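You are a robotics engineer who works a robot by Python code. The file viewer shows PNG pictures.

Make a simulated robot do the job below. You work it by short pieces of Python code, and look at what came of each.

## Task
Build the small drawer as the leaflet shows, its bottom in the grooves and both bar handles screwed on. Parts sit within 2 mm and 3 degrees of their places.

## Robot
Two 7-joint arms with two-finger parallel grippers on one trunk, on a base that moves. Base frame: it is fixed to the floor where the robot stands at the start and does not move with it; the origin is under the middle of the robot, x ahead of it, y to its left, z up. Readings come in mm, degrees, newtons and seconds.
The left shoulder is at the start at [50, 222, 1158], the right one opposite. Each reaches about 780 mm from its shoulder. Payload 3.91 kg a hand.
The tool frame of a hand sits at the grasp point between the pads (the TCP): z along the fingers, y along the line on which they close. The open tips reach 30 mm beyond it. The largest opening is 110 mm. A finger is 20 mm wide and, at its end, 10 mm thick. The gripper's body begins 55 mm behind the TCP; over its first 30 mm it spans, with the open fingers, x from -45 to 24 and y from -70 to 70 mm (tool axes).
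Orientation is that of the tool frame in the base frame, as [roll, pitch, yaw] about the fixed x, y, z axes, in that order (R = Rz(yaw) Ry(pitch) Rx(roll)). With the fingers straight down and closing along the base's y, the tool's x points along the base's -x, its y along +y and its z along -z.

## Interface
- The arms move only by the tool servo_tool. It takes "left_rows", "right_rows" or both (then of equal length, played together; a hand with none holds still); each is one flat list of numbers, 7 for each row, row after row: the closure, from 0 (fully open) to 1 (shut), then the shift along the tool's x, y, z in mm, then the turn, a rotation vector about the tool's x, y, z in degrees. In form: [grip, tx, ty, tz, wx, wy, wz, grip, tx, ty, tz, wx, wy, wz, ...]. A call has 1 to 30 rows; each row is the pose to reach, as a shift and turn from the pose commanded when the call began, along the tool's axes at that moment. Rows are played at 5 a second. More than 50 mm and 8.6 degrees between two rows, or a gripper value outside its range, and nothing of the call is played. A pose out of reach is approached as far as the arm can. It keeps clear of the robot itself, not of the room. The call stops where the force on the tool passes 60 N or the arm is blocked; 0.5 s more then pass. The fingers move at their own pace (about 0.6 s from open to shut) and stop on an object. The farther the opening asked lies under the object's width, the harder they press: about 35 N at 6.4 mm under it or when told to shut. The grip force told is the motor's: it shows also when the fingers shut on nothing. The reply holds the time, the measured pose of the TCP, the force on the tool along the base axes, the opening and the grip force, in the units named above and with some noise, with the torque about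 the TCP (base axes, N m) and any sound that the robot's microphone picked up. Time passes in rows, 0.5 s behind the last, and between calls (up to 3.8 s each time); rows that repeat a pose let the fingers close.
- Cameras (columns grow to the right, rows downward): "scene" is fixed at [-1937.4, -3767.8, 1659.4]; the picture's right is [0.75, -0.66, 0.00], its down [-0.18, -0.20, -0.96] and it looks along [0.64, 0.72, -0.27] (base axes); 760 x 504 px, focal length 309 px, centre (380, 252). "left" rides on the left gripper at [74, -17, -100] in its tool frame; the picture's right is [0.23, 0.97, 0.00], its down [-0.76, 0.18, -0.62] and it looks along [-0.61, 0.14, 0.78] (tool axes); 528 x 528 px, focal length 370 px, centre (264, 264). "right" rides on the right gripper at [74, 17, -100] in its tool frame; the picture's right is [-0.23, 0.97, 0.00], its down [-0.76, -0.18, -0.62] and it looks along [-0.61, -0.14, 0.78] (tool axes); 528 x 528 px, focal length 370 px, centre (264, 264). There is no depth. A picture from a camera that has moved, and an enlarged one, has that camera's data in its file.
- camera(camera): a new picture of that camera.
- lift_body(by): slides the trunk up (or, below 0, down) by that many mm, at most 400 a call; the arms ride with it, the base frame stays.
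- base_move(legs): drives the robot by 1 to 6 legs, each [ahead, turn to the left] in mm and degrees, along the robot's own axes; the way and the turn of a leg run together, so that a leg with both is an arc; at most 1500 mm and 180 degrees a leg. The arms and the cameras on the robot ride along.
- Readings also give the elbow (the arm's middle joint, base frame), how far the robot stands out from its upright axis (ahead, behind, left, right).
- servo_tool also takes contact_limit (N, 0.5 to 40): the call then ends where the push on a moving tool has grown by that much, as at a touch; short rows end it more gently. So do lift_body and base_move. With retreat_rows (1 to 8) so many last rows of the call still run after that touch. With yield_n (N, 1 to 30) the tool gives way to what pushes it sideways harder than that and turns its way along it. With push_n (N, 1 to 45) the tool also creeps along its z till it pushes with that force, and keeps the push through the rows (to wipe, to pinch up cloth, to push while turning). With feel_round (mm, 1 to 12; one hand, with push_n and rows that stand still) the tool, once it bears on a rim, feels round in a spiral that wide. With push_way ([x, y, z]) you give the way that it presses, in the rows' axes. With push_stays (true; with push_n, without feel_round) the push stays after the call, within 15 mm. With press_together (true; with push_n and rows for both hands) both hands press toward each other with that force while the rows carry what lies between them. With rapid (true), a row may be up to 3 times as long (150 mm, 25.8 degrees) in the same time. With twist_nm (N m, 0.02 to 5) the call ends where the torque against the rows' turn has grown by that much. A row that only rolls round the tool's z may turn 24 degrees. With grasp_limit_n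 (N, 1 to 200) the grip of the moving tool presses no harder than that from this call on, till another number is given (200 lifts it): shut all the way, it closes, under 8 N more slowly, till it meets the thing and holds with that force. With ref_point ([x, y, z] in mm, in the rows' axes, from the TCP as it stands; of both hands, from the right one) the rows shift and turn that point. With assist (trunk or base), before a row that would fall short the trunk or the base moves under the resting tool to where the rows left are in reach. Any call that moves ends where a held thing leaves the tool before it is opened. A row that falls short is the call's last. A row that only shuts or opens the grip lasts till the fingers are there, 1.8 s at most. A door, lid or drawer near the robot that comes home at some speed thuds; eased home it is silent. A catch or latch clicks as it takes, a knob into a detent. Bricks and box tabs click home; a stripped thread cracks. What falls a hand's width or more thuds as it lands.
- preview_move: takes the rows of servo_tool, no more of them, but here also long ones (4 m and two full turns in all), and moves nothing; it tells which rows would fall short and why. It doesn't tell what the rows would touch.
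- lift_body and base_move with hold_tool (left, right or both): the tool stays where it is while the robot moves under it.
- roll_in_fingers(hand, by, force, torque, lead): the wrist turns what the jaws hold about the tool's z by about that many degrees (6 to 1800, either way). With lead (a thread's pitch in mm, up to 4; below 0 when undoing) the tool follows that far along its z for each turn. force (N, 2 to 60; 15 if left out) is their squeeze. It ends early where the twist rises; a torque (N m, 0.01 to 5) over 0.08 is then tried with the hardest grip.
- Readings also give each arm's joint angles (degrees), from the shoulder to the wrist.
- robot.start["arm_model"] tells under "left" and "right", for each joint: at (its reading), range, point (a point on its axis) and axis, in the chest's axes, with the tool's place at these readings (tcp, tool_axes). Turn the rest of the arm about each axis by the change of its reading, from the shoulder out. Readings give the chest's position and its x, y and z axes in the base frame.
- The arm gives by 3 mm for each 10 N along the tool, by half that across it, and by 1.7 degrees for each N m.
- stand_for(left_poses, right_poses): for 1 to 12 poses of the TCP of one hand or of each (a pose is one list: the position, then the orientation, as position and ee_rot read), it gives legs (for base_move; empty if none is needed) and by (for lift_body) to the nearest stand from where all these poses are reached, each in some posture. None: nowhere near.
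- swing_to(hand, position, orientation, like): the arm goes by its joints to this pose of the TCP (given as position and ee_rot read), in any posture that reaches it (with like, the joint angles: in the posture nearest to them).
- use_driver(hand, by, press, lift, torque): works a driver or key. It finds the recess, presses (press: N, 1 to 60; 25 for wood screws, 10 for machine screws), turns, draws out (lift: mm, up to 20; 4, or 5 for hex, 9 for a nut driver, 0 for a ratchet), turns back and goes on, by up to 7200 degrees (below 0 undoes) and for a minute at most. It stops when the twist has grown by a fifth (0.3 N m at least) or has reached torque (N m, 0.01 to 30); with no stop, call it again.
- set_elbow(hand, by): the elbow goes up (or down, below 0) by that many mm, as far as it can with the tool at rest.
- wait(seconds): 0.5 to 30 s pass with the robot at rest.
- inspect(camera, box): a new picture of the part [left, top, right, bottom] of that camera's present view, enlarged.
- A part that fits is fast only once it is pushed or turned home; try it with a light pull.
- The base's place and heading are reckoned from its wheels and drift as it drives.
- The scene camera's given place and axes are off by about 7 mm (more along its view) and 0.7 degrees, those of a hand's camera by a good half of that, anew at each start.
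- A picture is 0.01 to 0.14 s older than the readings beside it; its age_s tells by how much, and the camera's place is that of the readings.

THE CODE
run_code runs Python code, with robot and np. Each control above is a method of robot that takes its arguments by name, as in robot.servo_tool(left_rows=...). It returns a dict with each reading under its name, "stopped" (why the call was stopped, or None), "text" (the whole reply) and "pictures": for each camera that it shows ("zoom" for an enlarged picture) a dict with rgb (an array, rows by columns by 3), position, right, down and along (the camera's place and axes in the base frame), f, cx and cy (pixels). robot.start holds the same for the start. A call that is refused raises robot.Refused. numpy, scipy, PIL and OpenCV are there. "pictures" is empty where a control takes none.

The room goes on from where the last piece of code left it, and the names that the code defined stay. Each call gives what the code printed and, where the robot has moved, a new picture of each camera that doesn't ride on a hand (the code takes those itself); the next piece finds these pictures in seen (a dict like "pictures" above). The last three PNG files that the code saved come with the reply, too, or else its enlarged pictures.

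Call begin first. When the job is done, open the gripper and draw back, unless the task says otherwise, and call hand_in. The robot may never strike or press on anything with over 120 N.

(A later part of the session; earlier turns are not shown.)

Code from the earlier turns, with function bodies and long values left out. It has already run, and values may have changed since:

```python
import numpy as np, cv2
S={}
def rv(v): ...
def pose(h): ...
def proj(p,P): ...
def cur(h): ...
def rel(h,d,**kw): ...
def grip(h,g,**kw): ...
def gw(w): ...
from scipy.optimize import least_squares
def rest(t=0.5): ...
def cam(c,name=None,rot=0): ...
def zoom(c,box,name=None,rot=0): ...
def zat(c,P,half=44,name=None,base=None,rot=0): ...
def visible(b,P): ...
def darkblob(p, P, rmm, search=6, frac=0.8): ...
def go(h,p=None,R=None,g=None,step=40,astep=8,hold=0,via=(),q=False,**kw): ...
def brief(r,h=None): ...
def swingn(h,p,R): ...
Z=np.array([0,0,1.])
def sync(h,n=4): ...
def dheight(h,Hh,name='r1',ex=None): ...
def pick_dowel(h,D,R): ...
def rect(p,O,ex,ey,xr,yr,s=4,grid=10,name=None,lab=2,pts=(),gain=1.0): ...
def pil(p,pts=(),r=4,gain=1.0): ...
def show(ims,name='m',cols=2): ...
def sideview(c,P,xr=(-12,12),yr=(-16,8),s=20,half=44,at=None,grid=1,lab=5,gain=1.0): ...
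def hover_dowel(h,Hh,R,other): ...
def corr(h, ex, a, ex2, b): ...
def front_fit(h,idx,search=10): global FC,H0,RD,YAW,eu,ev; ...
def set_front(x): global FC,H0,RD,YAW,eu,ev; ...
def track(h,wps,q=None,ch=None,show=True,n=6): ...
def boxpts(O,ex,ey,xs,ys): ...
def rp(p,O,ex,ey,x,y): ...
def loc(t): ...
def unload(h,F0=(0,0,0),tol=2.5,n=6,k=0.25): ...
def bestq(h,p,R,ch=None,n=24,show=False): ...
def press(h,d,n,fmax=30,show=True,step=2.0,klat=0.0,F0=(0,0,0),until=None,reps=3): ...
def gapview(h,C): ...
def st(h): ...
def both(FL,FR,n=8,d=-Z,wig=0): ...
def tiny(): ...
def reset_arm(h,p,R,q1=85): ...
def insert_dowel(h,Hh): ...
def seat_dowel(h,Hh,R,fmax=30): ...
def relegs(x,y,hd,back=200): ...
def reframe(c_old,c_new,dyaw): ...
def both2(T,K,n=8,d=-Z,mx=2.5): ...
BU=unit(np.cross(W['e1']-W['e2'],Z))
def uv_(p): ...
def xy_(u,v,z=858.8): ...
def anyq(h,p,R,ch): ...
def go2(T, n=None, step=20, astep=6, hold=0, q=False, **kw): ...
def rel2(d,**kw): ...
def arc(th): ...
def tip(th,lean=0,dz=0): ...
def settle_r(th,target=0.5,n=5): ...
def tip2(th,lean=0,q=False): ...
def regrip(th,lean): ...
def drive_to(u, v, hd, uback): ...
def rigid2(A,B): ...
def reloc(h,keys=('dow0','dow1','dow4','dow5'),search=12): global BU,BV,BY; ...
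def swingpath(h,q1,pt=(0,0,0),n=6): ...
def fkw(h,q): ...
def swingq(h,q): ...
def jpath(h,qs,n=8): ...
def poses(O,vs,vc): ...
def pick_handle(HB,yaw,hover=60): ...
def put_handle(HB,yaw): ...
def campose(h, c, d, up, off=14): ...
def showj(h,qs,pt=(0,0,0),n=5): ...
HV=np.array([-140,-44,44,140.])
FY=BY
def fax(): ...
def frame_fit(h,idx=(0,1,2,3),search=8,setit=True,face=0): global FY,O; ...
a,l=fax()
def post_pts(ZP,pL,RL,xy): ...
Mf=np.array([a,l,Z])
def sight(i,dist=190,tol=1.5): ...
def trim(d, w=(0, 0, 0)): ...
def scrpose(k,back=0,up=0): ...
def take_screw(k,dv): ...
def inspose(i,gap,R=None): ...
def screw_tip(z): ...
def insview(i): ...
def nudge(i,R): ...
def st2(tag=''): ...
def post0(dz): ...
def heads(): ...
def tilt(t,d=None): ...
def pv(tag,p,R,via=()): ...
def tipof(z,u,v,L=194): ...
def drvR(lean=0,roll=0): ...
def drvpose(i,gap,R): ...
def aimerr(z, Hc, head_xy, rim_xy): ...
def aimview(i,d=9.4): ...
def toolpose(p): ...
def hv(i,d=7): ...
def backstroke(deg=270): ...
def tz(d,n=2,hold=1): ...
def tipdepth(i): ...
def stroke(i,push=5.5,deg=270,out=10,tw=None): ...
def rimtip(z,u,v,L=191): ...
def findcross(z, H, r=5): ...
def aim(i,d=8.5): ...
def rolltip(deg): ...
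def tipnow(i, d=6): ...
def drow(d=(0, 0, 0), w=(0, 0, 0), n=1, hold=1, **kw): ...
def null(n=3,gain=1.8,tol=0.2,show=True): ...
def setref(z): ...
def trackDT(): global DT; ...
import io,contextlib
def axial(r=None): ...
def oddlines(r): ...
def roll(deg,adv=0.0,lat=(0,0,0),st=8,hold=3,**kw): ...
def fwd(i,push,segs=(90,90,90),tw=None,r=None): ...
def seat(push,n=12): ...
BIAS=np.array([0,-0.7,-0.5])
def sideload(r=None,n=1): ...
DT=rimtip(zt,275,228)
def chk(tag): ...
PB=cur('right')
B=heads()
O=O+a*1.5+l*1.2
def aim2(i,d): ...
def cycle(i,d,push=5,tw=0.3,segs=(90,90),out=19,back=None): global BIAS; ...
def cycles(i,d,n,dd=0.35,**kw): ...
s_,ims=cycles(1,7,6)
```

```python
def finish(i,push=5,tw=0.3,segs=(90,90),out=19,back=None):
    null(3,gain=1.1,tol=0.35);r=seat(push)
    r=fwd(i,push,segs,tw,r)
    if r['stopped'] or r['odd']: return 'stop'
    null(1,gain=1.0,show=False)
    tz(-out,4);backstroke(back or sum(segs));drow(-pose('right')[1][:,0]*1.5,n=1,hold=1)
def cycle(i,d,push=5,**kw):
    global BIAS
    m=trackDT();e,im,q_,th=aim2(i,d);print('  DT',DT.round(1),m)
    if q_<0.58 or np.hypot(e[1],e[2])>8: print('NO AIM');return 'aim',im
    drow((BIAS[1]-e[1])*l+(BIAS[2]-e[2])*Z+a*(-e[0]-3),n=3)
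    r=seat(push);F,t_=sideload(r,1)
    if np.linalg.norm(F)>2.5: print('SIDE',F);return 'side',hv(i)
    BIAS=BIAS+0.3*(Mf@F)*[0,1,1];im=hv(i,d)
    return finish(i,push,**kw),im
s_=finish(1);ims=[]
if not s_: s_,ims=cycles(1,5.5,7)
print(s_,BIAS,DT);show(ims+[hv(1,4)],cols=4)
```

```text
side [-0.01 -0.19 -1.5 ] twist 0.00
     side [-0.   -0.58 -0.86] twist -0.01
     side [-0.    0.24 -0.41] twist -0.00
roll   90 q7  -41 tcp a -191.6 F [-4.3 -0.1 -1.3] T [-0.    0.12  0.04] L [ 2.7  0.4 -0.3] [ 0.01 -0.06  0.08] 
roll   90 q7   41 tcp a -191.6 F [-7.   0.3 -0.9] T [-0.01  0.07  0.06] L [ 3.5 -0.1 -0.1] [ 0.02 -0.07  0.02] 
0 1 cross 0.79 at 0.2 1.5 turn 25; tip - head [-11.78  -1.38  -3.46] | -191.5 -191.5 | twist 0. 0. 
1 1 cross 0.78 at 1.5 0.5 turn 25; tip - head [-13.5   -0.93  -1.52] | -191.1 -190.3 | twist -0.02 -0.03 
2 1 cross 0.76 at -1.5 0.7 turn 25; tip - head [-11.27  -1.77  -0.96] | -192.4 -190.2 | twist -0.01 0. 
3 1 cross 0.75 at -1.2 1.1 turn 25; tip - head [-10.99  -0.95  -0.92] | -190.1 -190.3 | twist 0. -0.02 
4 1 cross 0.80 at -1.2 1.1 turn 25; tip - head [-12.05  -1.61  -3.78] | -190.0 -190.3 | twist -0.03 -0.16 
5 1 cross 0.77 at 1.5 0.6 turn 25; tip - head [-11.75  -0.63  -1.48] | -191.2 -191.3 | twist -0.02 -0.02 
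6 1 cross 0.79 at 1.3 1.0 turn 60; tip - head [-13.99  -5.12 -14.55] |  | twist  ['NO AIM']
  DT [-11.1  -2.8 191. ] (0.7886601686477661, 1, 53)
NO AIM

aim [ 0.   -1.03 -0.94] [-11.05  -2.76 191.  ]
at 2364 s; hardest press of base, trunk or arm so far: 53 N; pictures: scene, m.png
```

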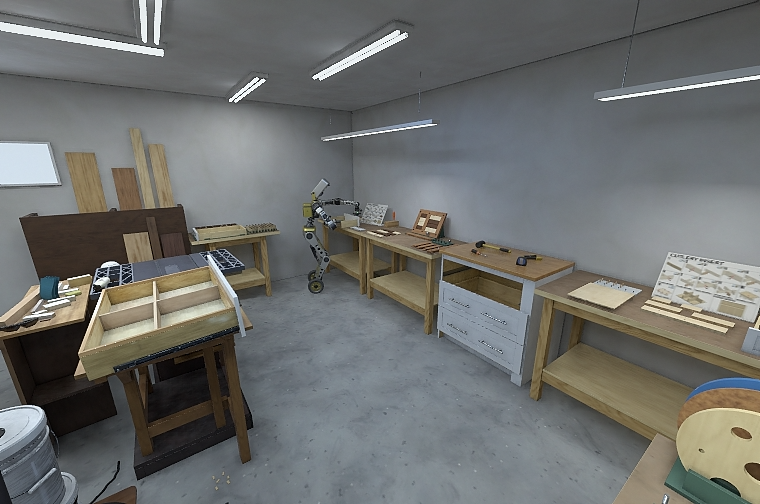

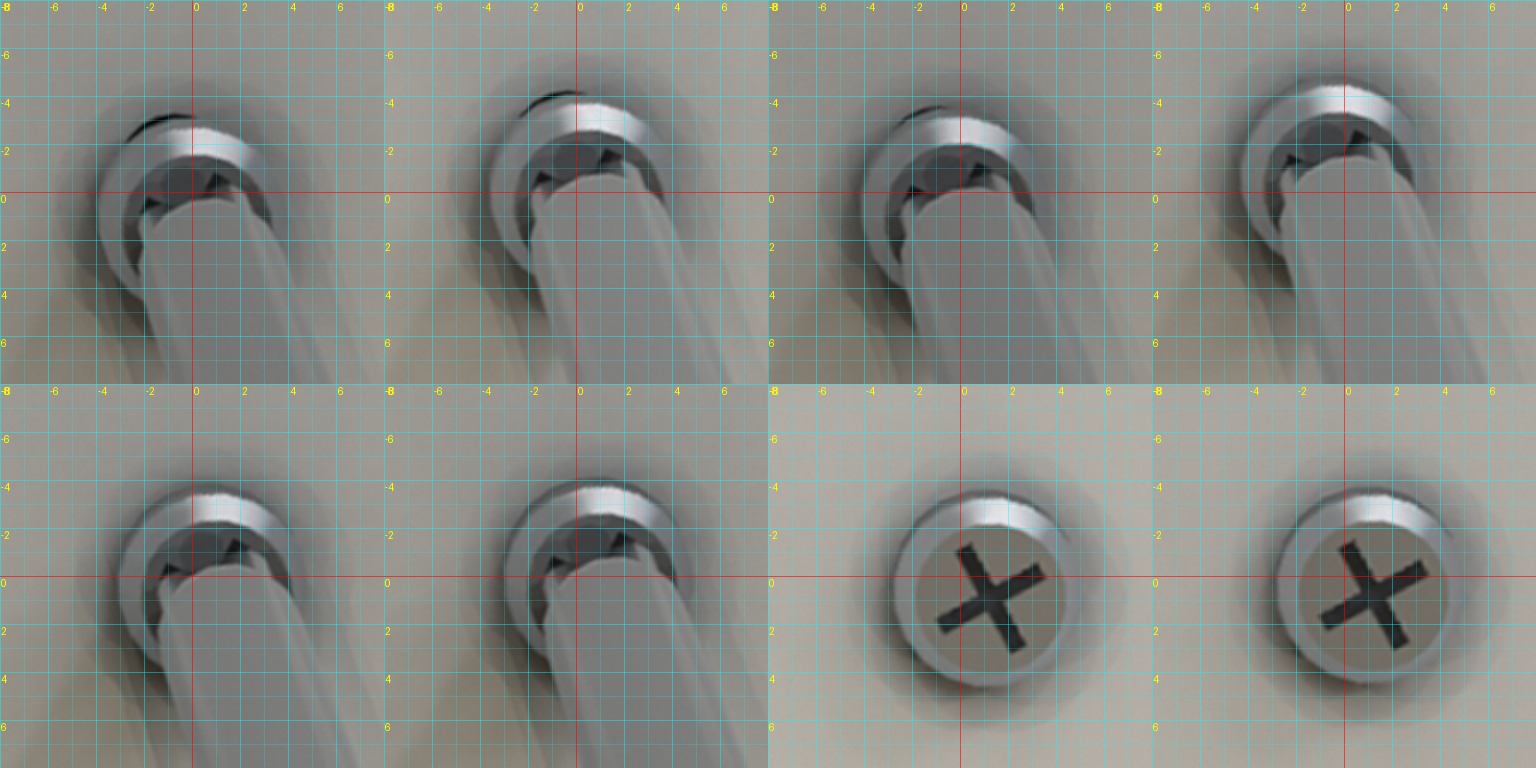

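```python
r=rest(1);brief(r,'right');zt=tipnow(0);zn3=zoom('right',[200,170,330,300]);show([zt,zn3,cam('right')],cols=3);print(S['right_joint angles'],S['right_elbow'])
print(r['text'][-300:])
```

```text
R [379.7, -279.8, 921.9] [89.6, -58.0, 83.9] F [-0.4, -0.2, -0.9] T [0.02, 0.03, 0.03] w 26.5 g 33.7
[38.8, 21.4, -102.7, 122.3, -56.7, -84.4, -124.1] [120.3, -539.1, 927.6]
robot x, y, heading: [62.6, -156.1, -27.4]
stands out: [662.0, 293.0, 303.0, 372.0]
chest position: [66.6, -156.7, 1150.8]
chest axes: [[0.8866, -0.4626, -0.0004], [0.4626, 0.8866, -0.0001], [0.0004, -0.0001, 1.0]]
hardest press of base, trunk or arm so far: 53 N
stops so far: 4, the hardest at 62 N
at 2365 s; hardest press of base, trunk or arm so far: 53 N; pictures: scene, m.png
```

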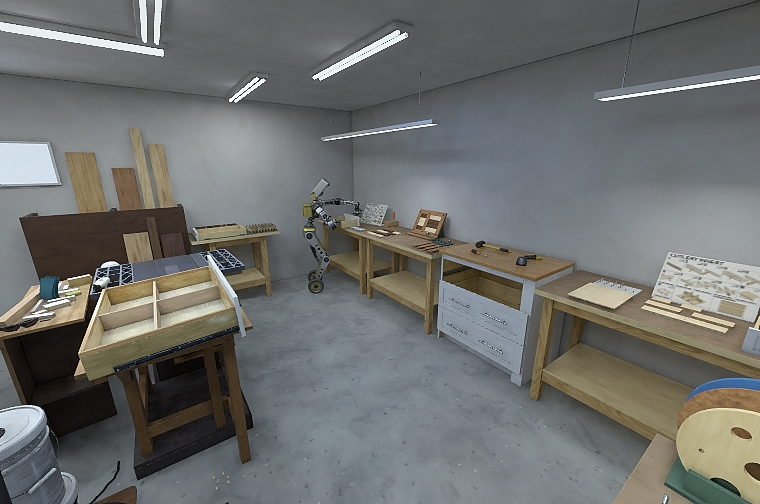

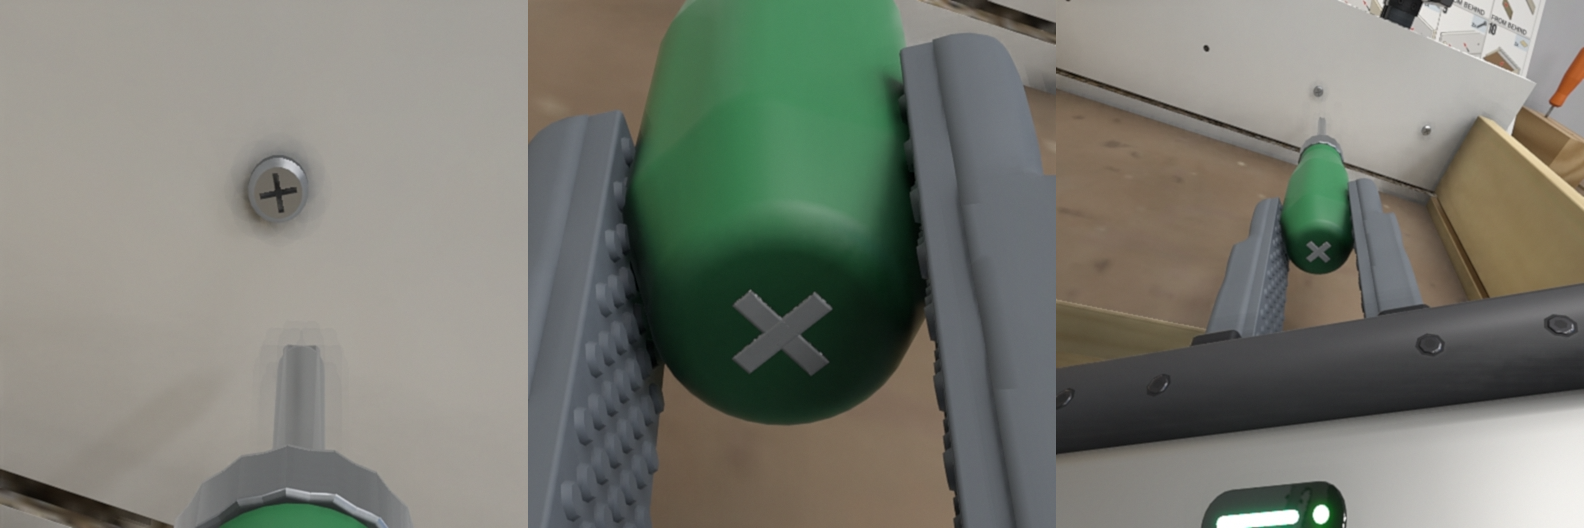

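```python
DT=rimtip(zt,300,347);print(DT)
def rollnow():
    R=pose('right')[1];return np.degrees(np.arctan2(-R[:,0]@l,R[2,0]))
rolltip(-rollnow())
e,im,q_,th=aim(1,3);drow(-e[1]*l-(e[2]+1.5)*Z,n=3,hold=2)
e,im,q_,th=aim2(1,3)
drow((BIAS[1]-e[1])*l+(BIAS[2]-e[2])*Z+a*(-e[0]-3),n=3)
r=seat(6);null(4,gain=1.1,tol=0.3);print(tipdepth(1));ims=[im,hv(1,3)]
def straighten(dx):
    global DT
    n=int(np.ceil((abs(dx)+6)/3))
    for k in range(n):
        R=pose('right')[1];r=drow(R[:,0]*np.sign(dx)*(abs(dx)+6)/n,n=2,hold=2);F,tw=sideload(r,0);print((R.T@F).round(1),round(axial(r),1),end='; ')
    DT=np.array([0.,0.,DT[2]]);R=pose('right')[1];drow(-R[:,0]*np.sign(dx)*4,n=2);null(4,gain=1.2,tol=0.3)
show(ims)
```

```text
[-12.49  -0.38 191.  ]
cross 0.75 at -0.5 1.5 turn 60; tip - head [-13.45  -7.07 -14.28]
cross 0.73 at 0.7 0.7 turn 60; tip - head [-13.07  -0.59  -0.82]
     side [-0.01  0.36  0.91] twist -0.01
     side [0.   0.62 0.02] twist 0.01
     side [0.   0.52 0.  ] twist -0.00
     side [-0.    0.49  0.07] twist -0.00
[ 2.12 -0.52 -1.75]
at 2381 s; hardest press of base, trunk or arm so far: 53 N; pictures: scene, m.png
```

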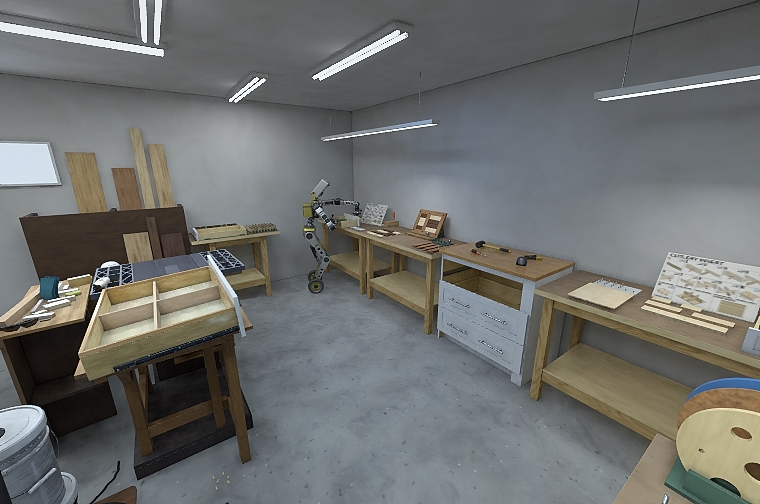

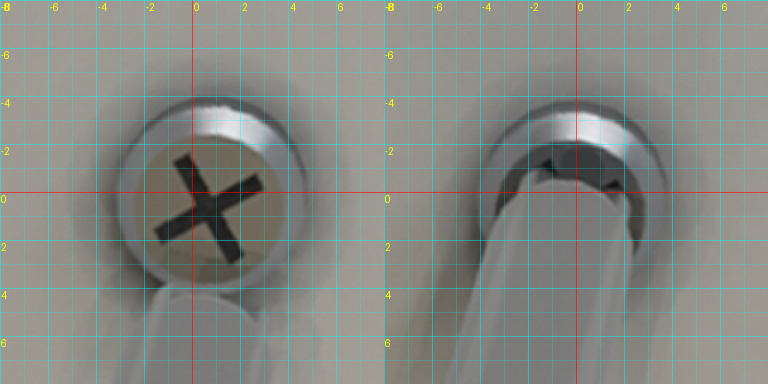

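```python
straighten(-12.5)
zt=tipnow(0);m=trackDT();print(DT,m);ims=[pil(zt),hv(1,3)]
def tighten(i,push=12,goal=0.42,nmax=14,st=6):
    r=seat(push);null(2,gain=1.0,tol=0.4,show=False);tws=[]
    for k in range(nmax):
        F,t_=sideload(r,0);lat=F*0.8 if np.linalg.norm(F)>0.4 else np.zeros(3)
        buf=io.StringIO()
        with contextlib.redirect_stdout(buf): r=roll(st,float(np.clip((push-axial(r))*0.3,-1,1.5)),lat,hold=2)
        F,t_=sideload(r,1);tws.append(-t_);print('%3d twist %.2f push %.1f side %.1f a %.1f'%((k+1)*st,-t_,axial(r),np.linalg.norm(F),tipdepth(i)[0]),'L',(Mf@r['left_force']).round(1),r['odd'] or '')
        if -t_>=goal or r['odd'] or (max(tws)>0.2 and -t_<max(tws)-0.12): break
    return tws
if abs(DT[0])<3.5: tws=tighten(1)
show(ims+[hv(1,3)],cols=3)
```

```text
[ 1.3  0.  -0. ] 5.0; [ 2.7  0.2 -0. ] 6.5; [ 3.5  0.5 -0. ] 6.3; [ 3.7  0.1 -0. ] 6.7; [ 3.8 -0.1  0. ] 7.5; [3.9 0.3 0. ] 5.7; [ 3.7  0.  -0. ] 5.7;      side [-0.02 -0.26  1.41] twist -0.03
     side [-0.  -0.1  0.6] twist 0.01
     side [-0.    0.03  0.55] twist 0.00
     side [-0.01 -0.52  0.19] twist -0.02
[ -2.9   -0.24 191.  ] (0.9961174130439758, 4, 19)
  6 twist 0.31 push 11.6 side 0.6 a 3.8 L [ 8.4 -1.9 -1.2] 
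 12 twist 0.35 push 11.4 side 0.5 a 4.2 L [ 9.3 -0.3 -1.6] 
 18 twist 0.38 push 11.1 side 0.7 a 4.6 L [ 9.4 -0.8 -1.3] 
 24 twist 0.41 push 12.8 side 0.4 a 5.2 L [ 9.8 -1.  -1.5] 
 30 twist 0.42 push 11.8 side 0.5 a 3.3 L [10.  -0.9 -0.9]
at 2403 s; hardest press of base, trunk or arm so far: 53 N; pictures: scene, m.png
```

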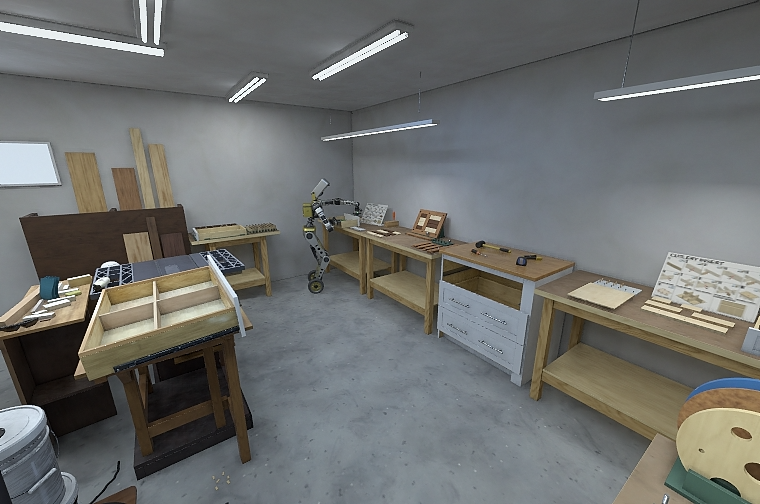

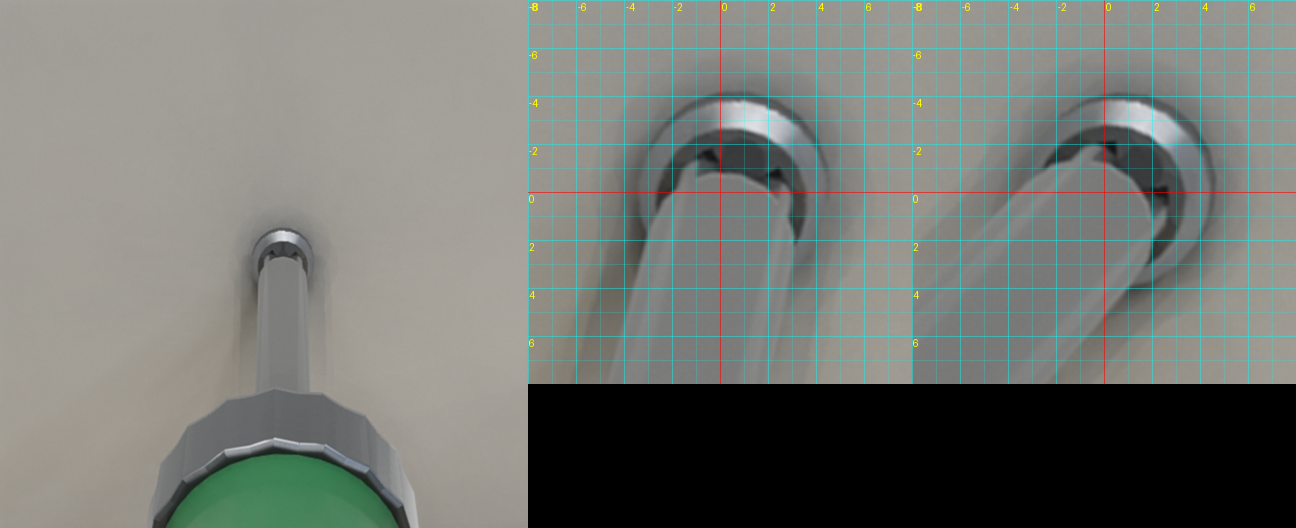

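```python
tws=tighten(1,goal=0.5,nmax=5)
for k in range(7):
    buf=io.StringIO()
    with contextlib.redirect_stdout(buf): r=roll(-2.5 if k<3 else -4,hold=2)
    F,t_=sideload(r,1);print('back twist %.2f'%-t_,r['odd'] or '')
    if -t_<-0.10: break
show([hv(1,3)])
```

```text
6 twist 0.37 push 11.5 side 0.2 a 4.7 L [ 9.9  0.6 -0.3] 
 12 twist 0.44 push 13.2 side 0.5 a 5.0 L [10.4 -1.6 -2.1] 
 18 twist 0.33 push 12.8 side 0.3 a 4.6 L [11.3 -1.6 -1.6] 
 24 twist 0.35 push 12.1 side 0.6 a 5.1 L [10.  -1.1 -0.7] 
 30 twist 0.24 push 11.5 side 0.4 a 5.2 L [ 9.5 -1.4 -2.5] 
back twist -0.02 
back twist 0.00 
back twist -0.03 
back twist -0.04 
back twist -0.01 
back twist -0.03 
back twist -0.00
at 2420 s; hardest press of base, trunk or arm so far: 53 N; pictures: scene, m.png
```

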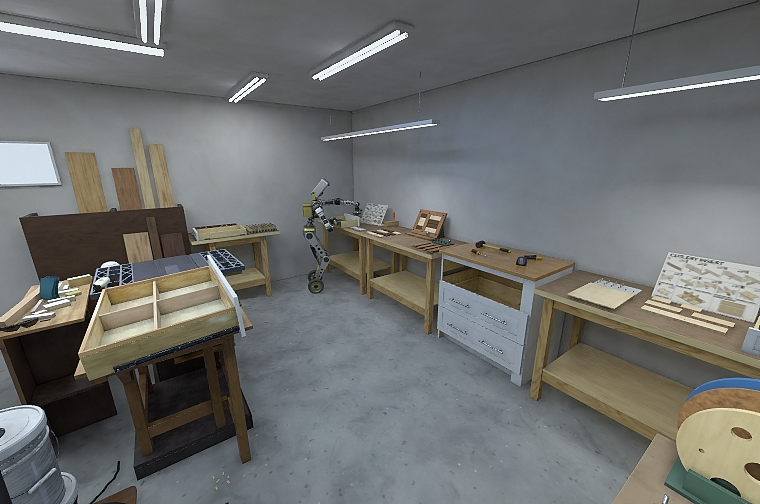

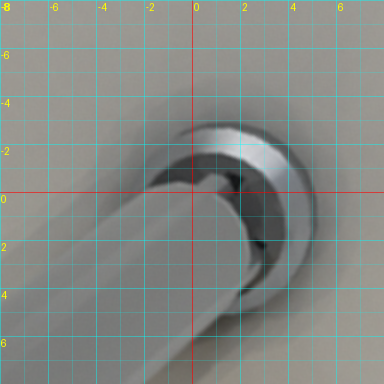

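```python
brief(rest(),'right');print(rollnow())
tz(-22,5);drow(-pose('right')[1][:,0]*2,n=1,hold=2)
e,im,q_,th=aim2(1,1);zt=tipnow(0);zn3=zoom('right',[200,170,330,300]);show([im,zt,zn3,cam('left')],cols=4);print(S['left_force'],S['left_torque'])
```

```text
R [402.7, -281.0, 925.8] [-90.6, -53.8, -96.2] F [-9.5, 2.1, -0.7] T [0.02, 0.19, 0.12] w 26.5 g 34.0
36.19960902982714
cross 0.62 at 0.1 2.0 turn 25; tip - head [-11.76   1.84  -1.39]
[4.0, 1.1, 0.2] [-0.03, -0.12, -0.31]
at 2423 s; hardest press of base, trunk or arm so far: 53 N; pictures: scene, m.png
```

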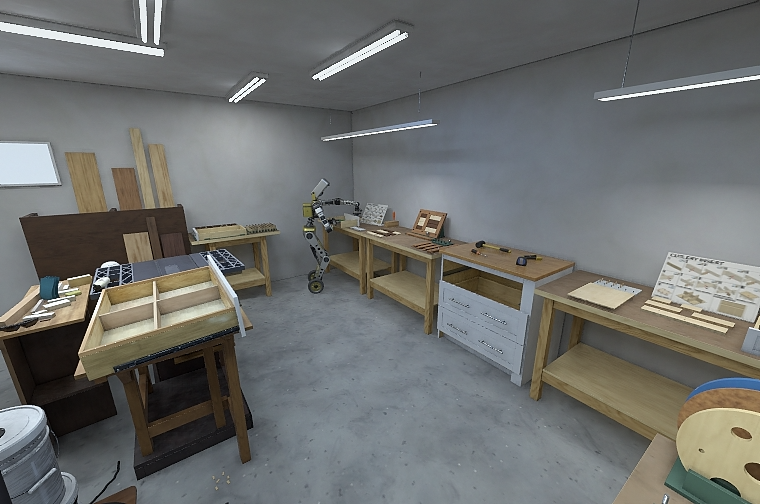

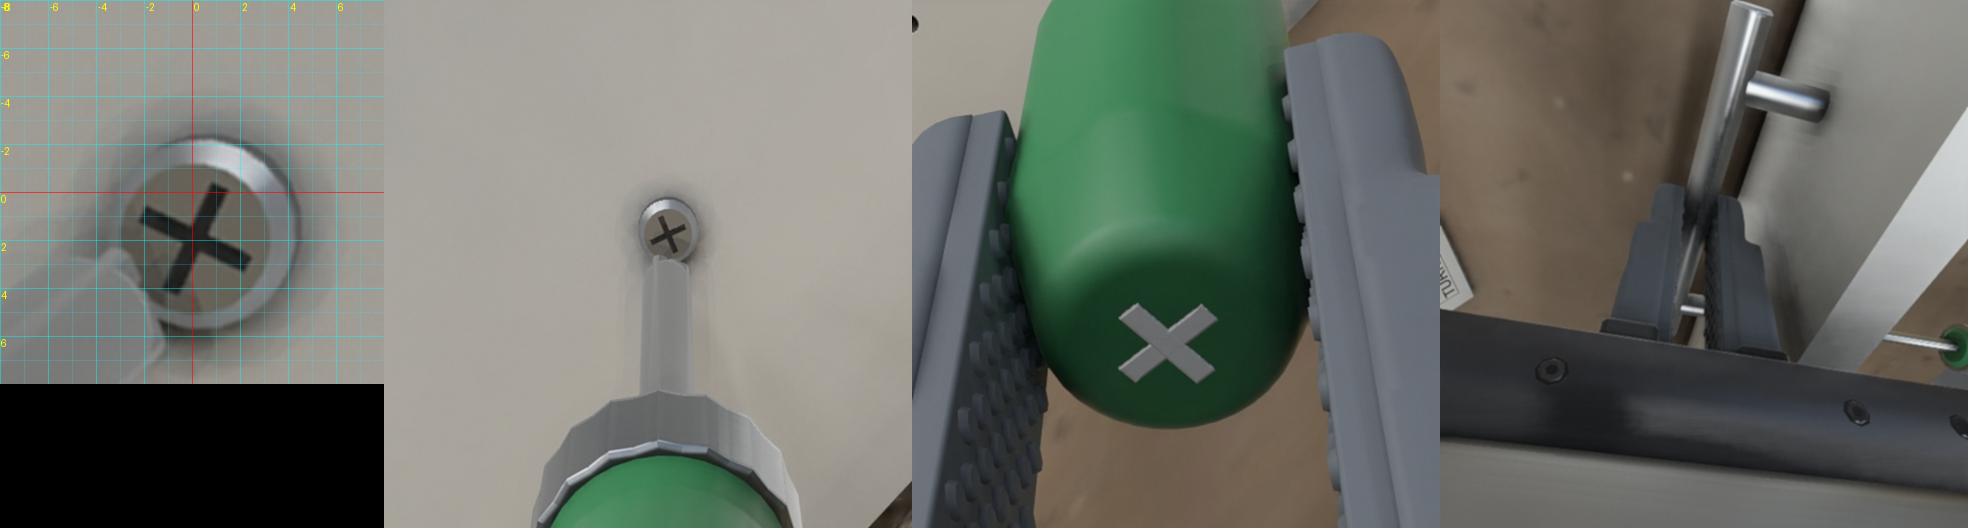

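```python
def enter(i,d,push):
    m=trackDT();e,im,q_,th=aim2(i,d)
    if q_<0.58 or np.hypot(e[1],e[2])>8: print('NO AIM',DT);return None
    drow((BIAS[1]-e[1])*l+(BIAS[2]-e[2])*Z+a*(-e[0]-3),n=3)
    r=seat(5);null(3,gain=1.0,tol=0.4,show=False);r=seat(push);null(2,gain=1.0,tol=0.4);return r
def probe(tw,deg=24,st=1.2):
    r0=rollnow();r=roll(deg,st=st,hold=0,twist_nm=tw);print('   turned %.1f'%((rollnow()-r0+180)%360-180),r['stopped']);return r
r=enter(1,1,12);ims=[hv(1,0)]
r=probe(0.45);show(ims+[hv(1,0)])
```

```text
cross 0.62 at 0.1 2.0 turn 25; tip - head [-11.75   2.32  -1.1 ]
     side [-0.   -0.26  0.47] twist 0.01
     side [-0.   -0.4   0.15] twist -0.01
roll   24 q7  -41 tcp a -188.3 F [-10.    0.8  -0.9] T [-0.02  0.09  0.11] L [10.  -1.2 -1.2] [-0.05 -0.22 -0.24] 
   turned 23.9 None
at 2442 s; hardest press of base, trunk or arm so far: 53 N; pictures: scene, m.png
```

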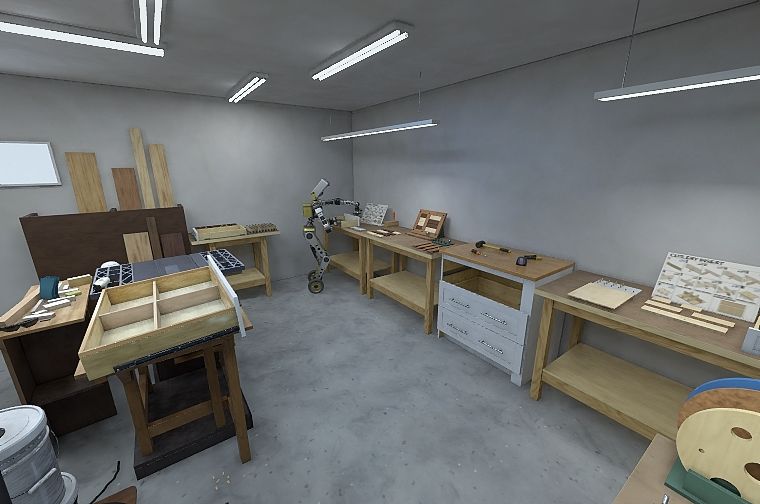

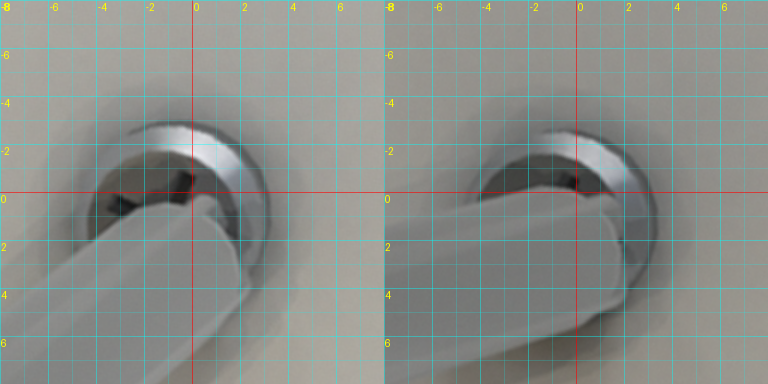

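```python
BT=np.array([-1.3,0.3,0])
def enter(i,d,push):
    global BT
    m=trackDT();e,im,q_,th=aim2(i,d)
    if q_<0.58 or np.hypot(e[1],e[2])>8: print('NO AIM',DT);return None
    R=pose('right')[1]
    drow(R@BT-e[1]*l-e[2]*Z+a*(-e[0]-3),n=3)
    r=seat(5);F,t_=sideload(r,1);print('   entry side',(R.T@F).round(2),'tip a %.1f'%tipdepth(i)[0])
    if np.linalg.norm(F)>2.5: print('SIDE');return None
    BT=BT+0.3*(R.T@F)*[1,1,0]
    null(3,gain=1.0,tol=0.4,show=False)
    if push>5.5: r=seat(push);null(2,gain=1.0,tol=0.4,show=False)
    return rest()
tz(-24,5);rolltip(-24);drow(-pose('right')[1][:,0]*2,n=1,hold=2)
r=enter(1,1,12);show([hv(1,0)])
```

```text
cross 0.64 at -0.5 1.9 turn 25; tip - head [-16.8   -0.25  -2.14]
   entry side [-0.02 -1.06 -0.01] tip a 3.1
at 2464 s; hardest press of base, trunk or arm so far: 53 N; pictures: scene, m.png
```

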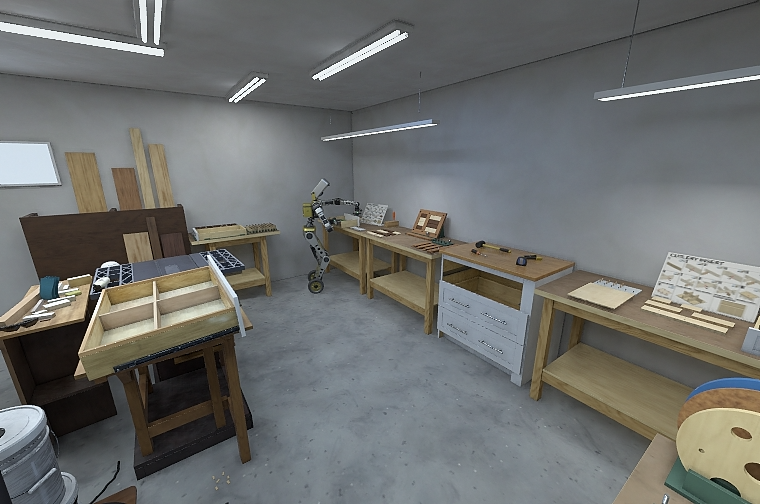

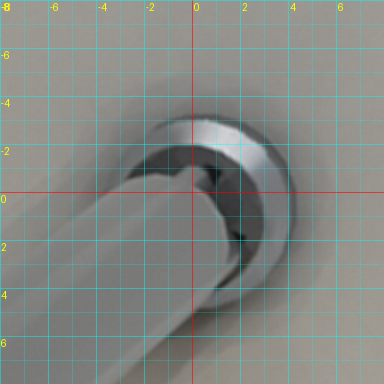

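```python
r=probe(0.45,deg=18,st=0.8);print(sideload(r,1));show([hv(1,0)])
```

```text
roll   18 q7  -47 tcp a -186.9 F [-10.5   0.6  -1. ] T [-0.32  0.24  0.27] L [ 8.9 -1.3 -4.1] [ 0.14 -0.36 -0.35] 
   turned 17.4 None
(array([ 0.07,  0.64, -0.31]), np.float64(-0.36455060644264964))
at 2471 s; hardest press of base, trunk or arm so far: 53 N; pictures: scene, m.png
```

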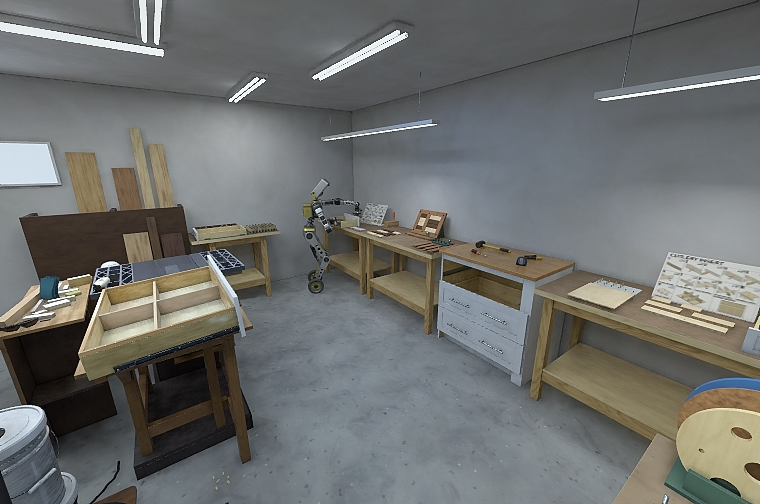

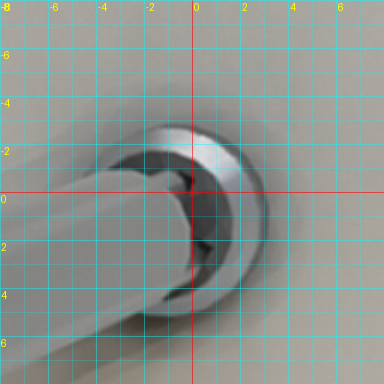

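```python
r=probe(0.12,deg=8,st=0.5);print(sideload(r,1),S['right_gripper_width']);zn3=zoom('right',[200,170,330,300]);show([hv(1,0),zn3])
```

```text
roll    8 q7  -39 tcp a -186.3 F [-14.2  -0.5   0.5] T [-0.3  -0.05  0.04] L [10.2 -0.3 -2.7] [ 0.1  -0.33 -0.36] 
   turned 8.2 None
(array([0.07, 0.64, 0.49]), np.float64(-0.15414928539875095)) 26.5
at 2475 s; hardest press of base, trunk or arm so far: 53 N; pictures: scene, m.png
```

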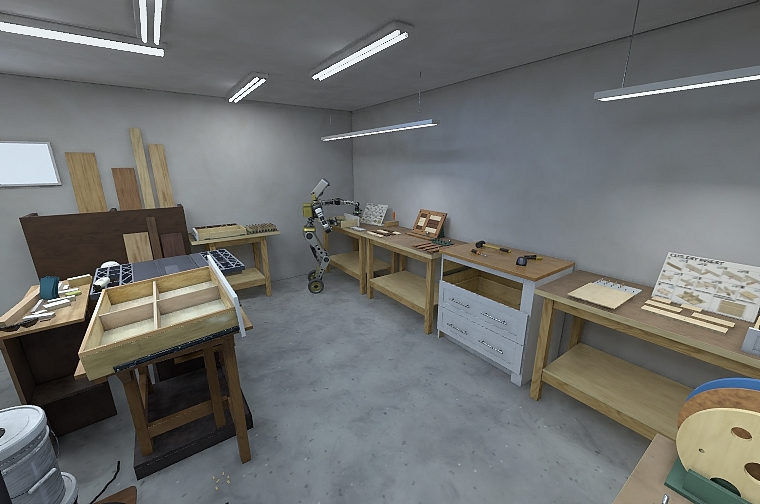

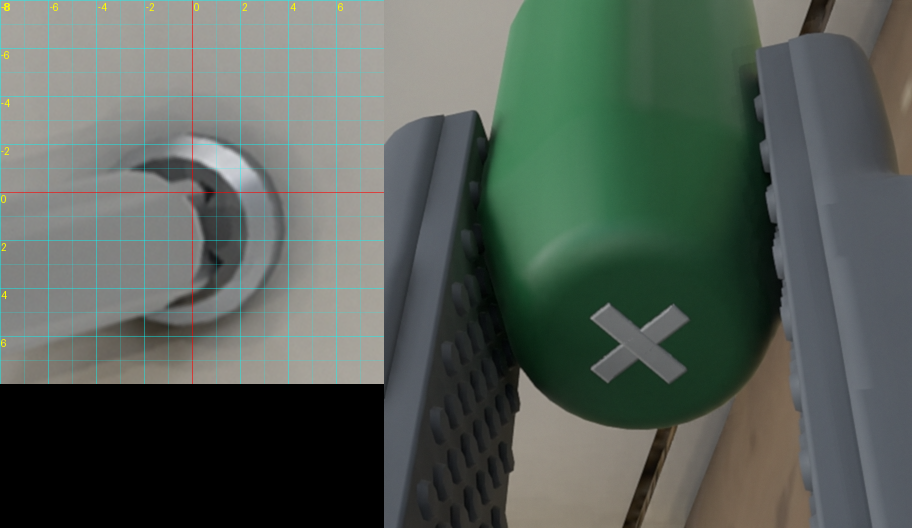

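```python
tz(-26,5);r=rest(1);print(r['left_mean force'],r['left_torque'])
rolltip(-rollnow())
for k in range(3):
    r=rest(0.8);F=np.array(r['left_mean force'])+Z*0.9;T=np.array(r['left_torque']);print(F.round(1),T)
    go('left',cur('left')[0]+F*0.35,rv(Z*T[2]*4)@cur('left')[1],q=True,hold=1)
frame_fit('right',idx=(2,3),setit=False)
rest();b=cam('right');ims=[b]
for i in (0,1):
    H=O+l*HV[i]-a*1;z=zat('right',H,30,base=b);q_,x_,y_,th=findcross(z,H);print(i,q_,x_,y_,th);ims.append(rect(z,H,-l,-Z,(-8,8),(-8,8),24,1,lab=2))
show(ims,cols=3)
```

```text
[4.3, -0.14, 0.63] [-0.02, -0.11, -0.36]
[ 4.  -0.5  1.4] [-0.04 -0.07 -0.38]
[ 0.4  0.5 -1.2] [ 0.   -0.01  0.04]
[-0.6  0.3  0.8] [ 0.02  0.01 -0.02]
frame 2 holes [ 593.71 -257.92  926.15   -8.36] sd [0.44 0.08 0.07 0.1 ] uv [ 202.53 -240.93] res 0.2
0 0.697350263595581 -0.7083333333333339 2.041666666666666 50
1 0.6906565427780151 -0.7916666666666661 1.375 40
at 2484 s; hardest press of base, trunk or arm so far: 53 N; pictures: scene, m.png
```

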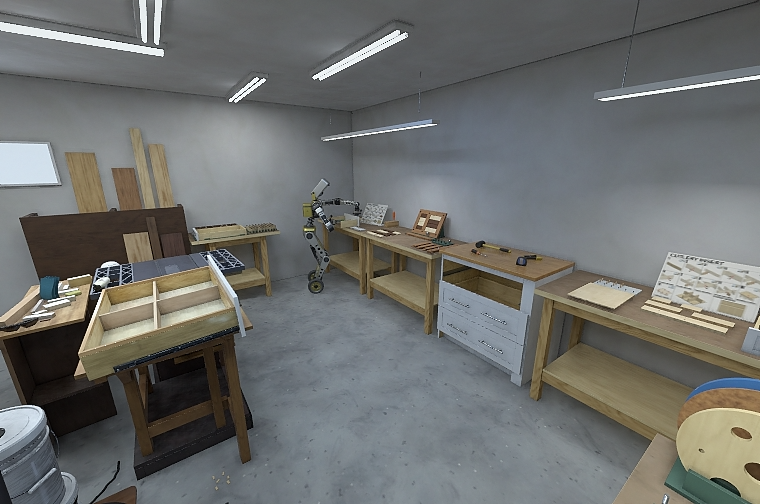

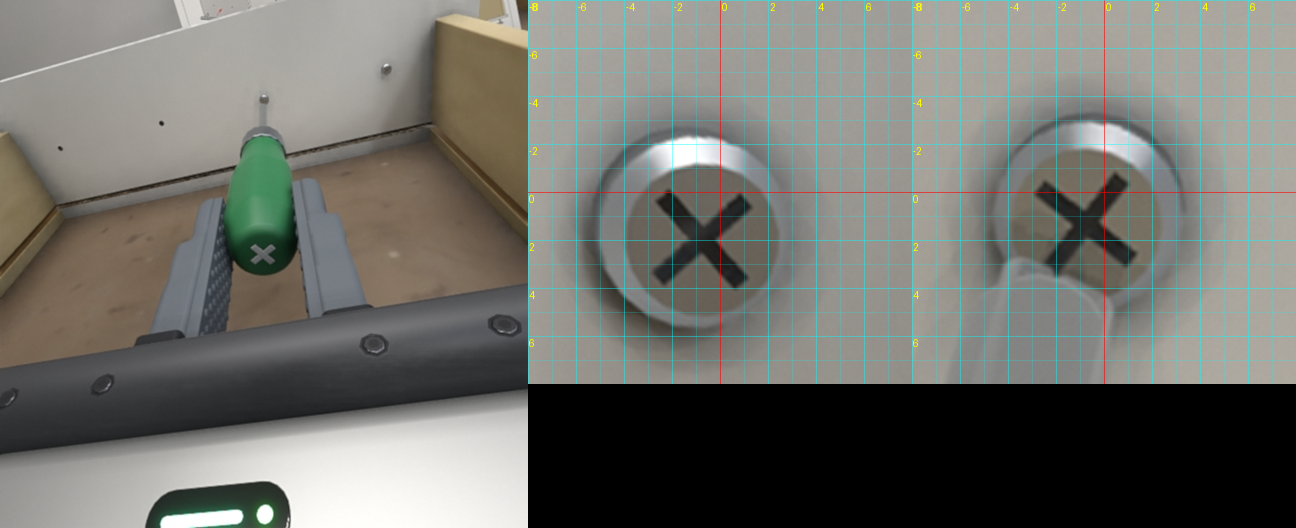

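```python
def refit(h,holes=(),hds=(),search=10):
    global O,FY,a,l,Mf
    rest();b=cam(h);obs=[]
    for i in holes:
        P=O+l*HV[i]
        if visible(b,P):
            z=zat(h,P,base=b);d=darkblob(z,P,2.3,search=search)
            if d: obs.append((i,0,z,d[0],d[1]))
    for i in hds:
        P=O+l*HV[i]-a*3
        if visible(b,P):
            z=zat(h,P,30,base=b);q_,x_,y_,th=findcross(z,P)
            if q_>0.55: obs.append((i,-3,z,*proj(z,P-l*x_-Z*y_)))
    def res(x):
        R=rv([0,0,x[3]]);out=[]
        for i,f,z,u,v in obs:
            P=x[:3]+R[:,1]*HV[i]+R[:,0]*f;out+=list((proj(z,P)-[u,v])*((P-z['position'])@z['along'])/z['f']/(0.05 if f==0 else 0.3))
        return np.r_[out,(x[2]-925.3)/0.7,(x[3]-FY)/3,(x[:2]-O[:2])/20]
    s=least_squares(res,np.r_[O,FY]);sd=np.sqrt(np.diag(np.linalg.inv(s.jac.T@s.jac)))
    O=s.x[:3].copy();FY=s.x[3];a,l=fax();Mf=np.array([a,l,Z]);print('frame',len(obs),s.x.round(2),'sd',sd.round(2),'uv',uv_(O).round(1))
refit('right',(2,3),(0,1))
R=drvR(2.2,-29)
go('right',drvpose(0,20,R)-R[:,0]*2,R,via=[(drvpose(1,24,drvR(0))-l*30,drvR(0))],q=True,step=15,hold=1)
r=enter(0,3,12);print(S['left_force'],S['left_torque'],tipdepth(0),S['right_elbow']);show([hv(0,0),cam('right')])
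```

```text
frame 4 [ 594.33 -257.73  926.01   -8.33] sd [0.37 0.08 0.07 0.1 ] uv [ 203.1 -240.7]
cross 0.71 at -0.4 0.5 turn 50; tip - head [-18.7   -1.81  -1.07]
   entry side [-0.78 -0.74 -0.  ] tip a 4.5
[11.5, -1.1, -3.6] [0.0, -0.19, 0.18] [10.38  0.35 -4.94] [86.3, -586.0, 954.0]
at 2504 s; hardest press of base, trunk or arm so far: 53 N; pictures: scene, m.png
```

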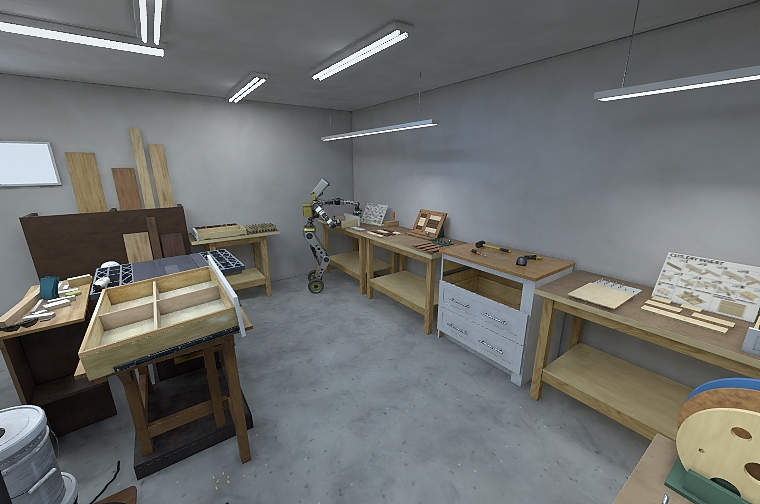

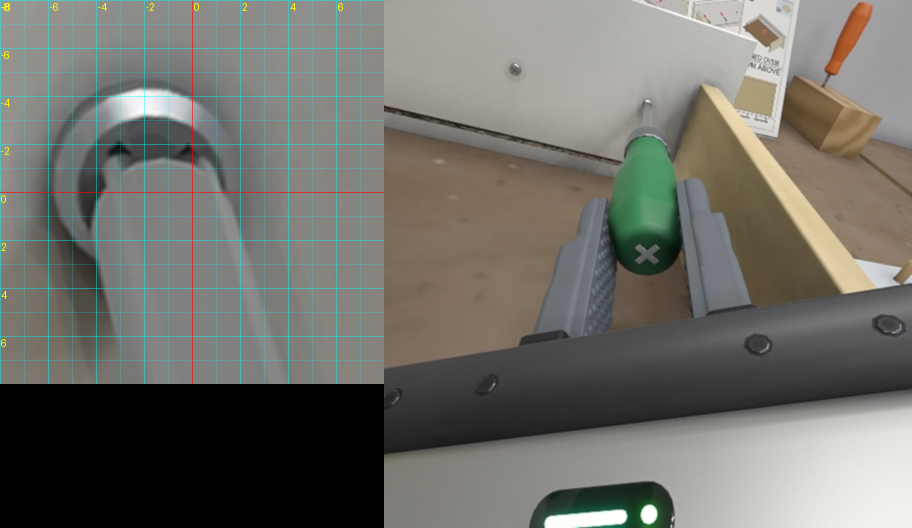

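```python
rest();b=cam('right')
P0=O.copy();P0[2]=858.8
im=rect(b,P0,-l,-a,(-20,180),(-30,30),5,10,lab=2)
P1=O.copy();P1[2]=948.8
im2=rect(b,P1,a,-l,(-200,30),(150,215),4,10,lab=2)
show([im,im2],cols=1);print(Mf@pose('right')[1][:,2])
```

```text
[ 1.   -0.04 -0.  ]
at 2505 s; hardest press of base, trunk or arm so far: 53 N; pictures: scene, m.png
```

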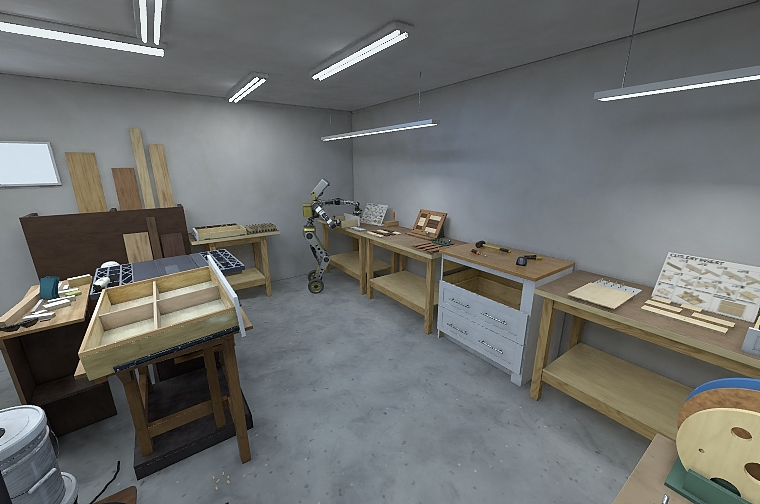

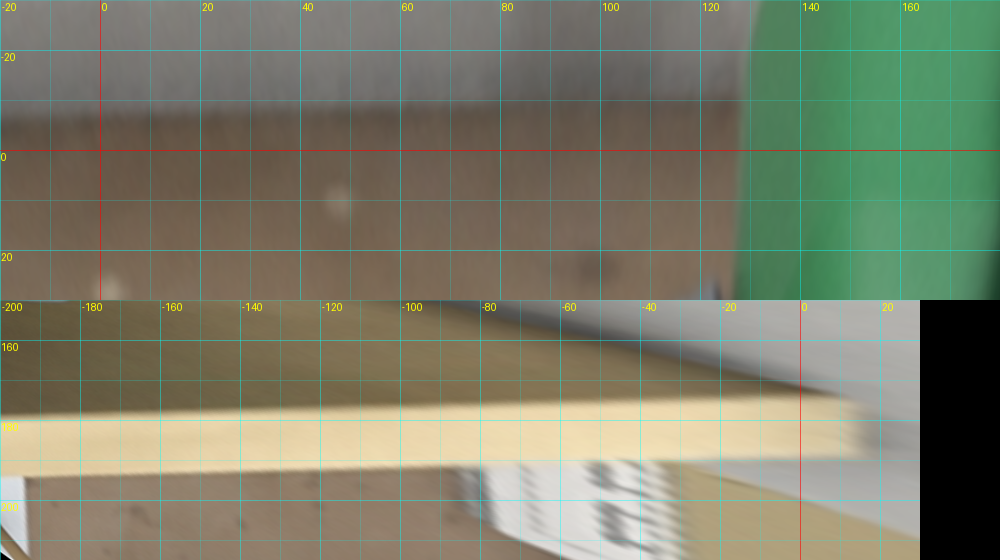

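```python
drow(w=Z*0.8,n=2);null(2,gain=1.0,tol=0.4);r=seat(12)
r=probe(0.38,deg=66,st=3);print(sideload(r,0),sideload(None,1));show([hv(0,-7)])
```

```text
side [-0.   -0.22  0.21] twist -0.02
roll   66 q7  -95 tcp a -182.7 F [-1.3  1.6 -1.5] T [-0.01  0.18  0.02] L [-0.1  0.2 -3.1] [-0.1   0.04  0.02] ['stopped in row 10 (right hand): the torque grew by the amount asked; the commanded pose is now the measured one']
   turned 23.6 stopped in row 10 (right hand): the torque grew by the amount asked; the commanded pose is now the measured one
(array([ 0.01,  0.1 , -0.53]), np.float64(-0.008897834198578024)) (array([ 0.01,  0.1 , -0.51]), np.float64(0.012760719383099023))
at 2511 s; hardest press of base, trunk or arm so far: 53 N; pictures: scene, m.png
```

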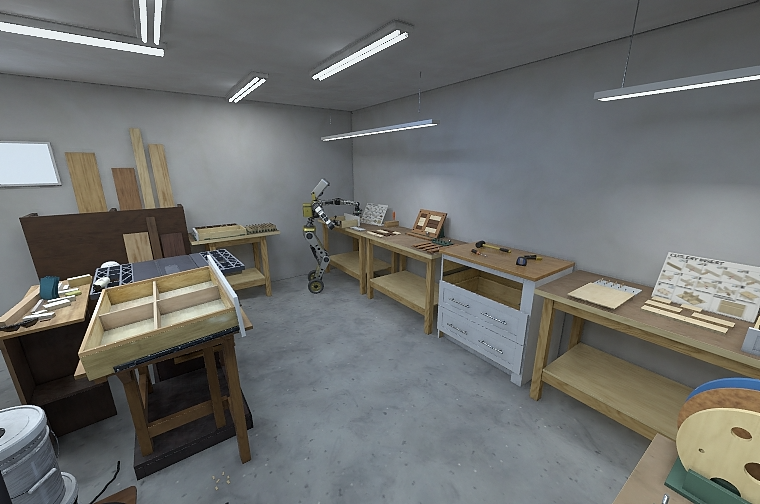

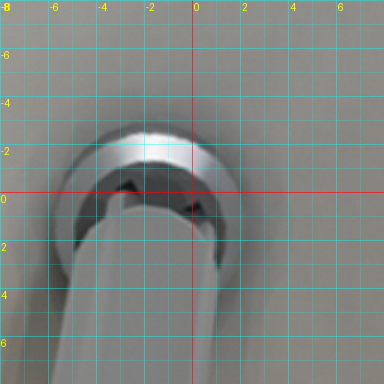

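```python
tz(-20,4);rolltip(-rollnow())
unload('left',F0=(0,0,-0.9),tol=1.5,k=0.3)
grip('left',gw(30),q=True);rel('left',Z*75,step=15,q=True)
refit('right',(2,3),(0,1))
RPK=tilt(2,BU)@rv([0,0,-30]);PK=xy_(-41,-325,874.5)
via=[(drvpose(0,30,drvR(0))+l*45,drvR(0)),(PK+Z*25,RPK)]
pv('park',PK,RPK,via=via)
```

```text
unloaded [-0.4  0.1  0.5]
frame 3 [ 597.05 -257.35  926.57   -8.07] sd [0.65 0.23 0.13 0.3 ] uv [ 205.8 -240.1]
park : every row is in reach
at 2518 s; hardest press of base, trunk or arm so far: 53 N; pictures: scene, 3560_zoom.png, 3561_zoom.png, 3562_zoom.png
```

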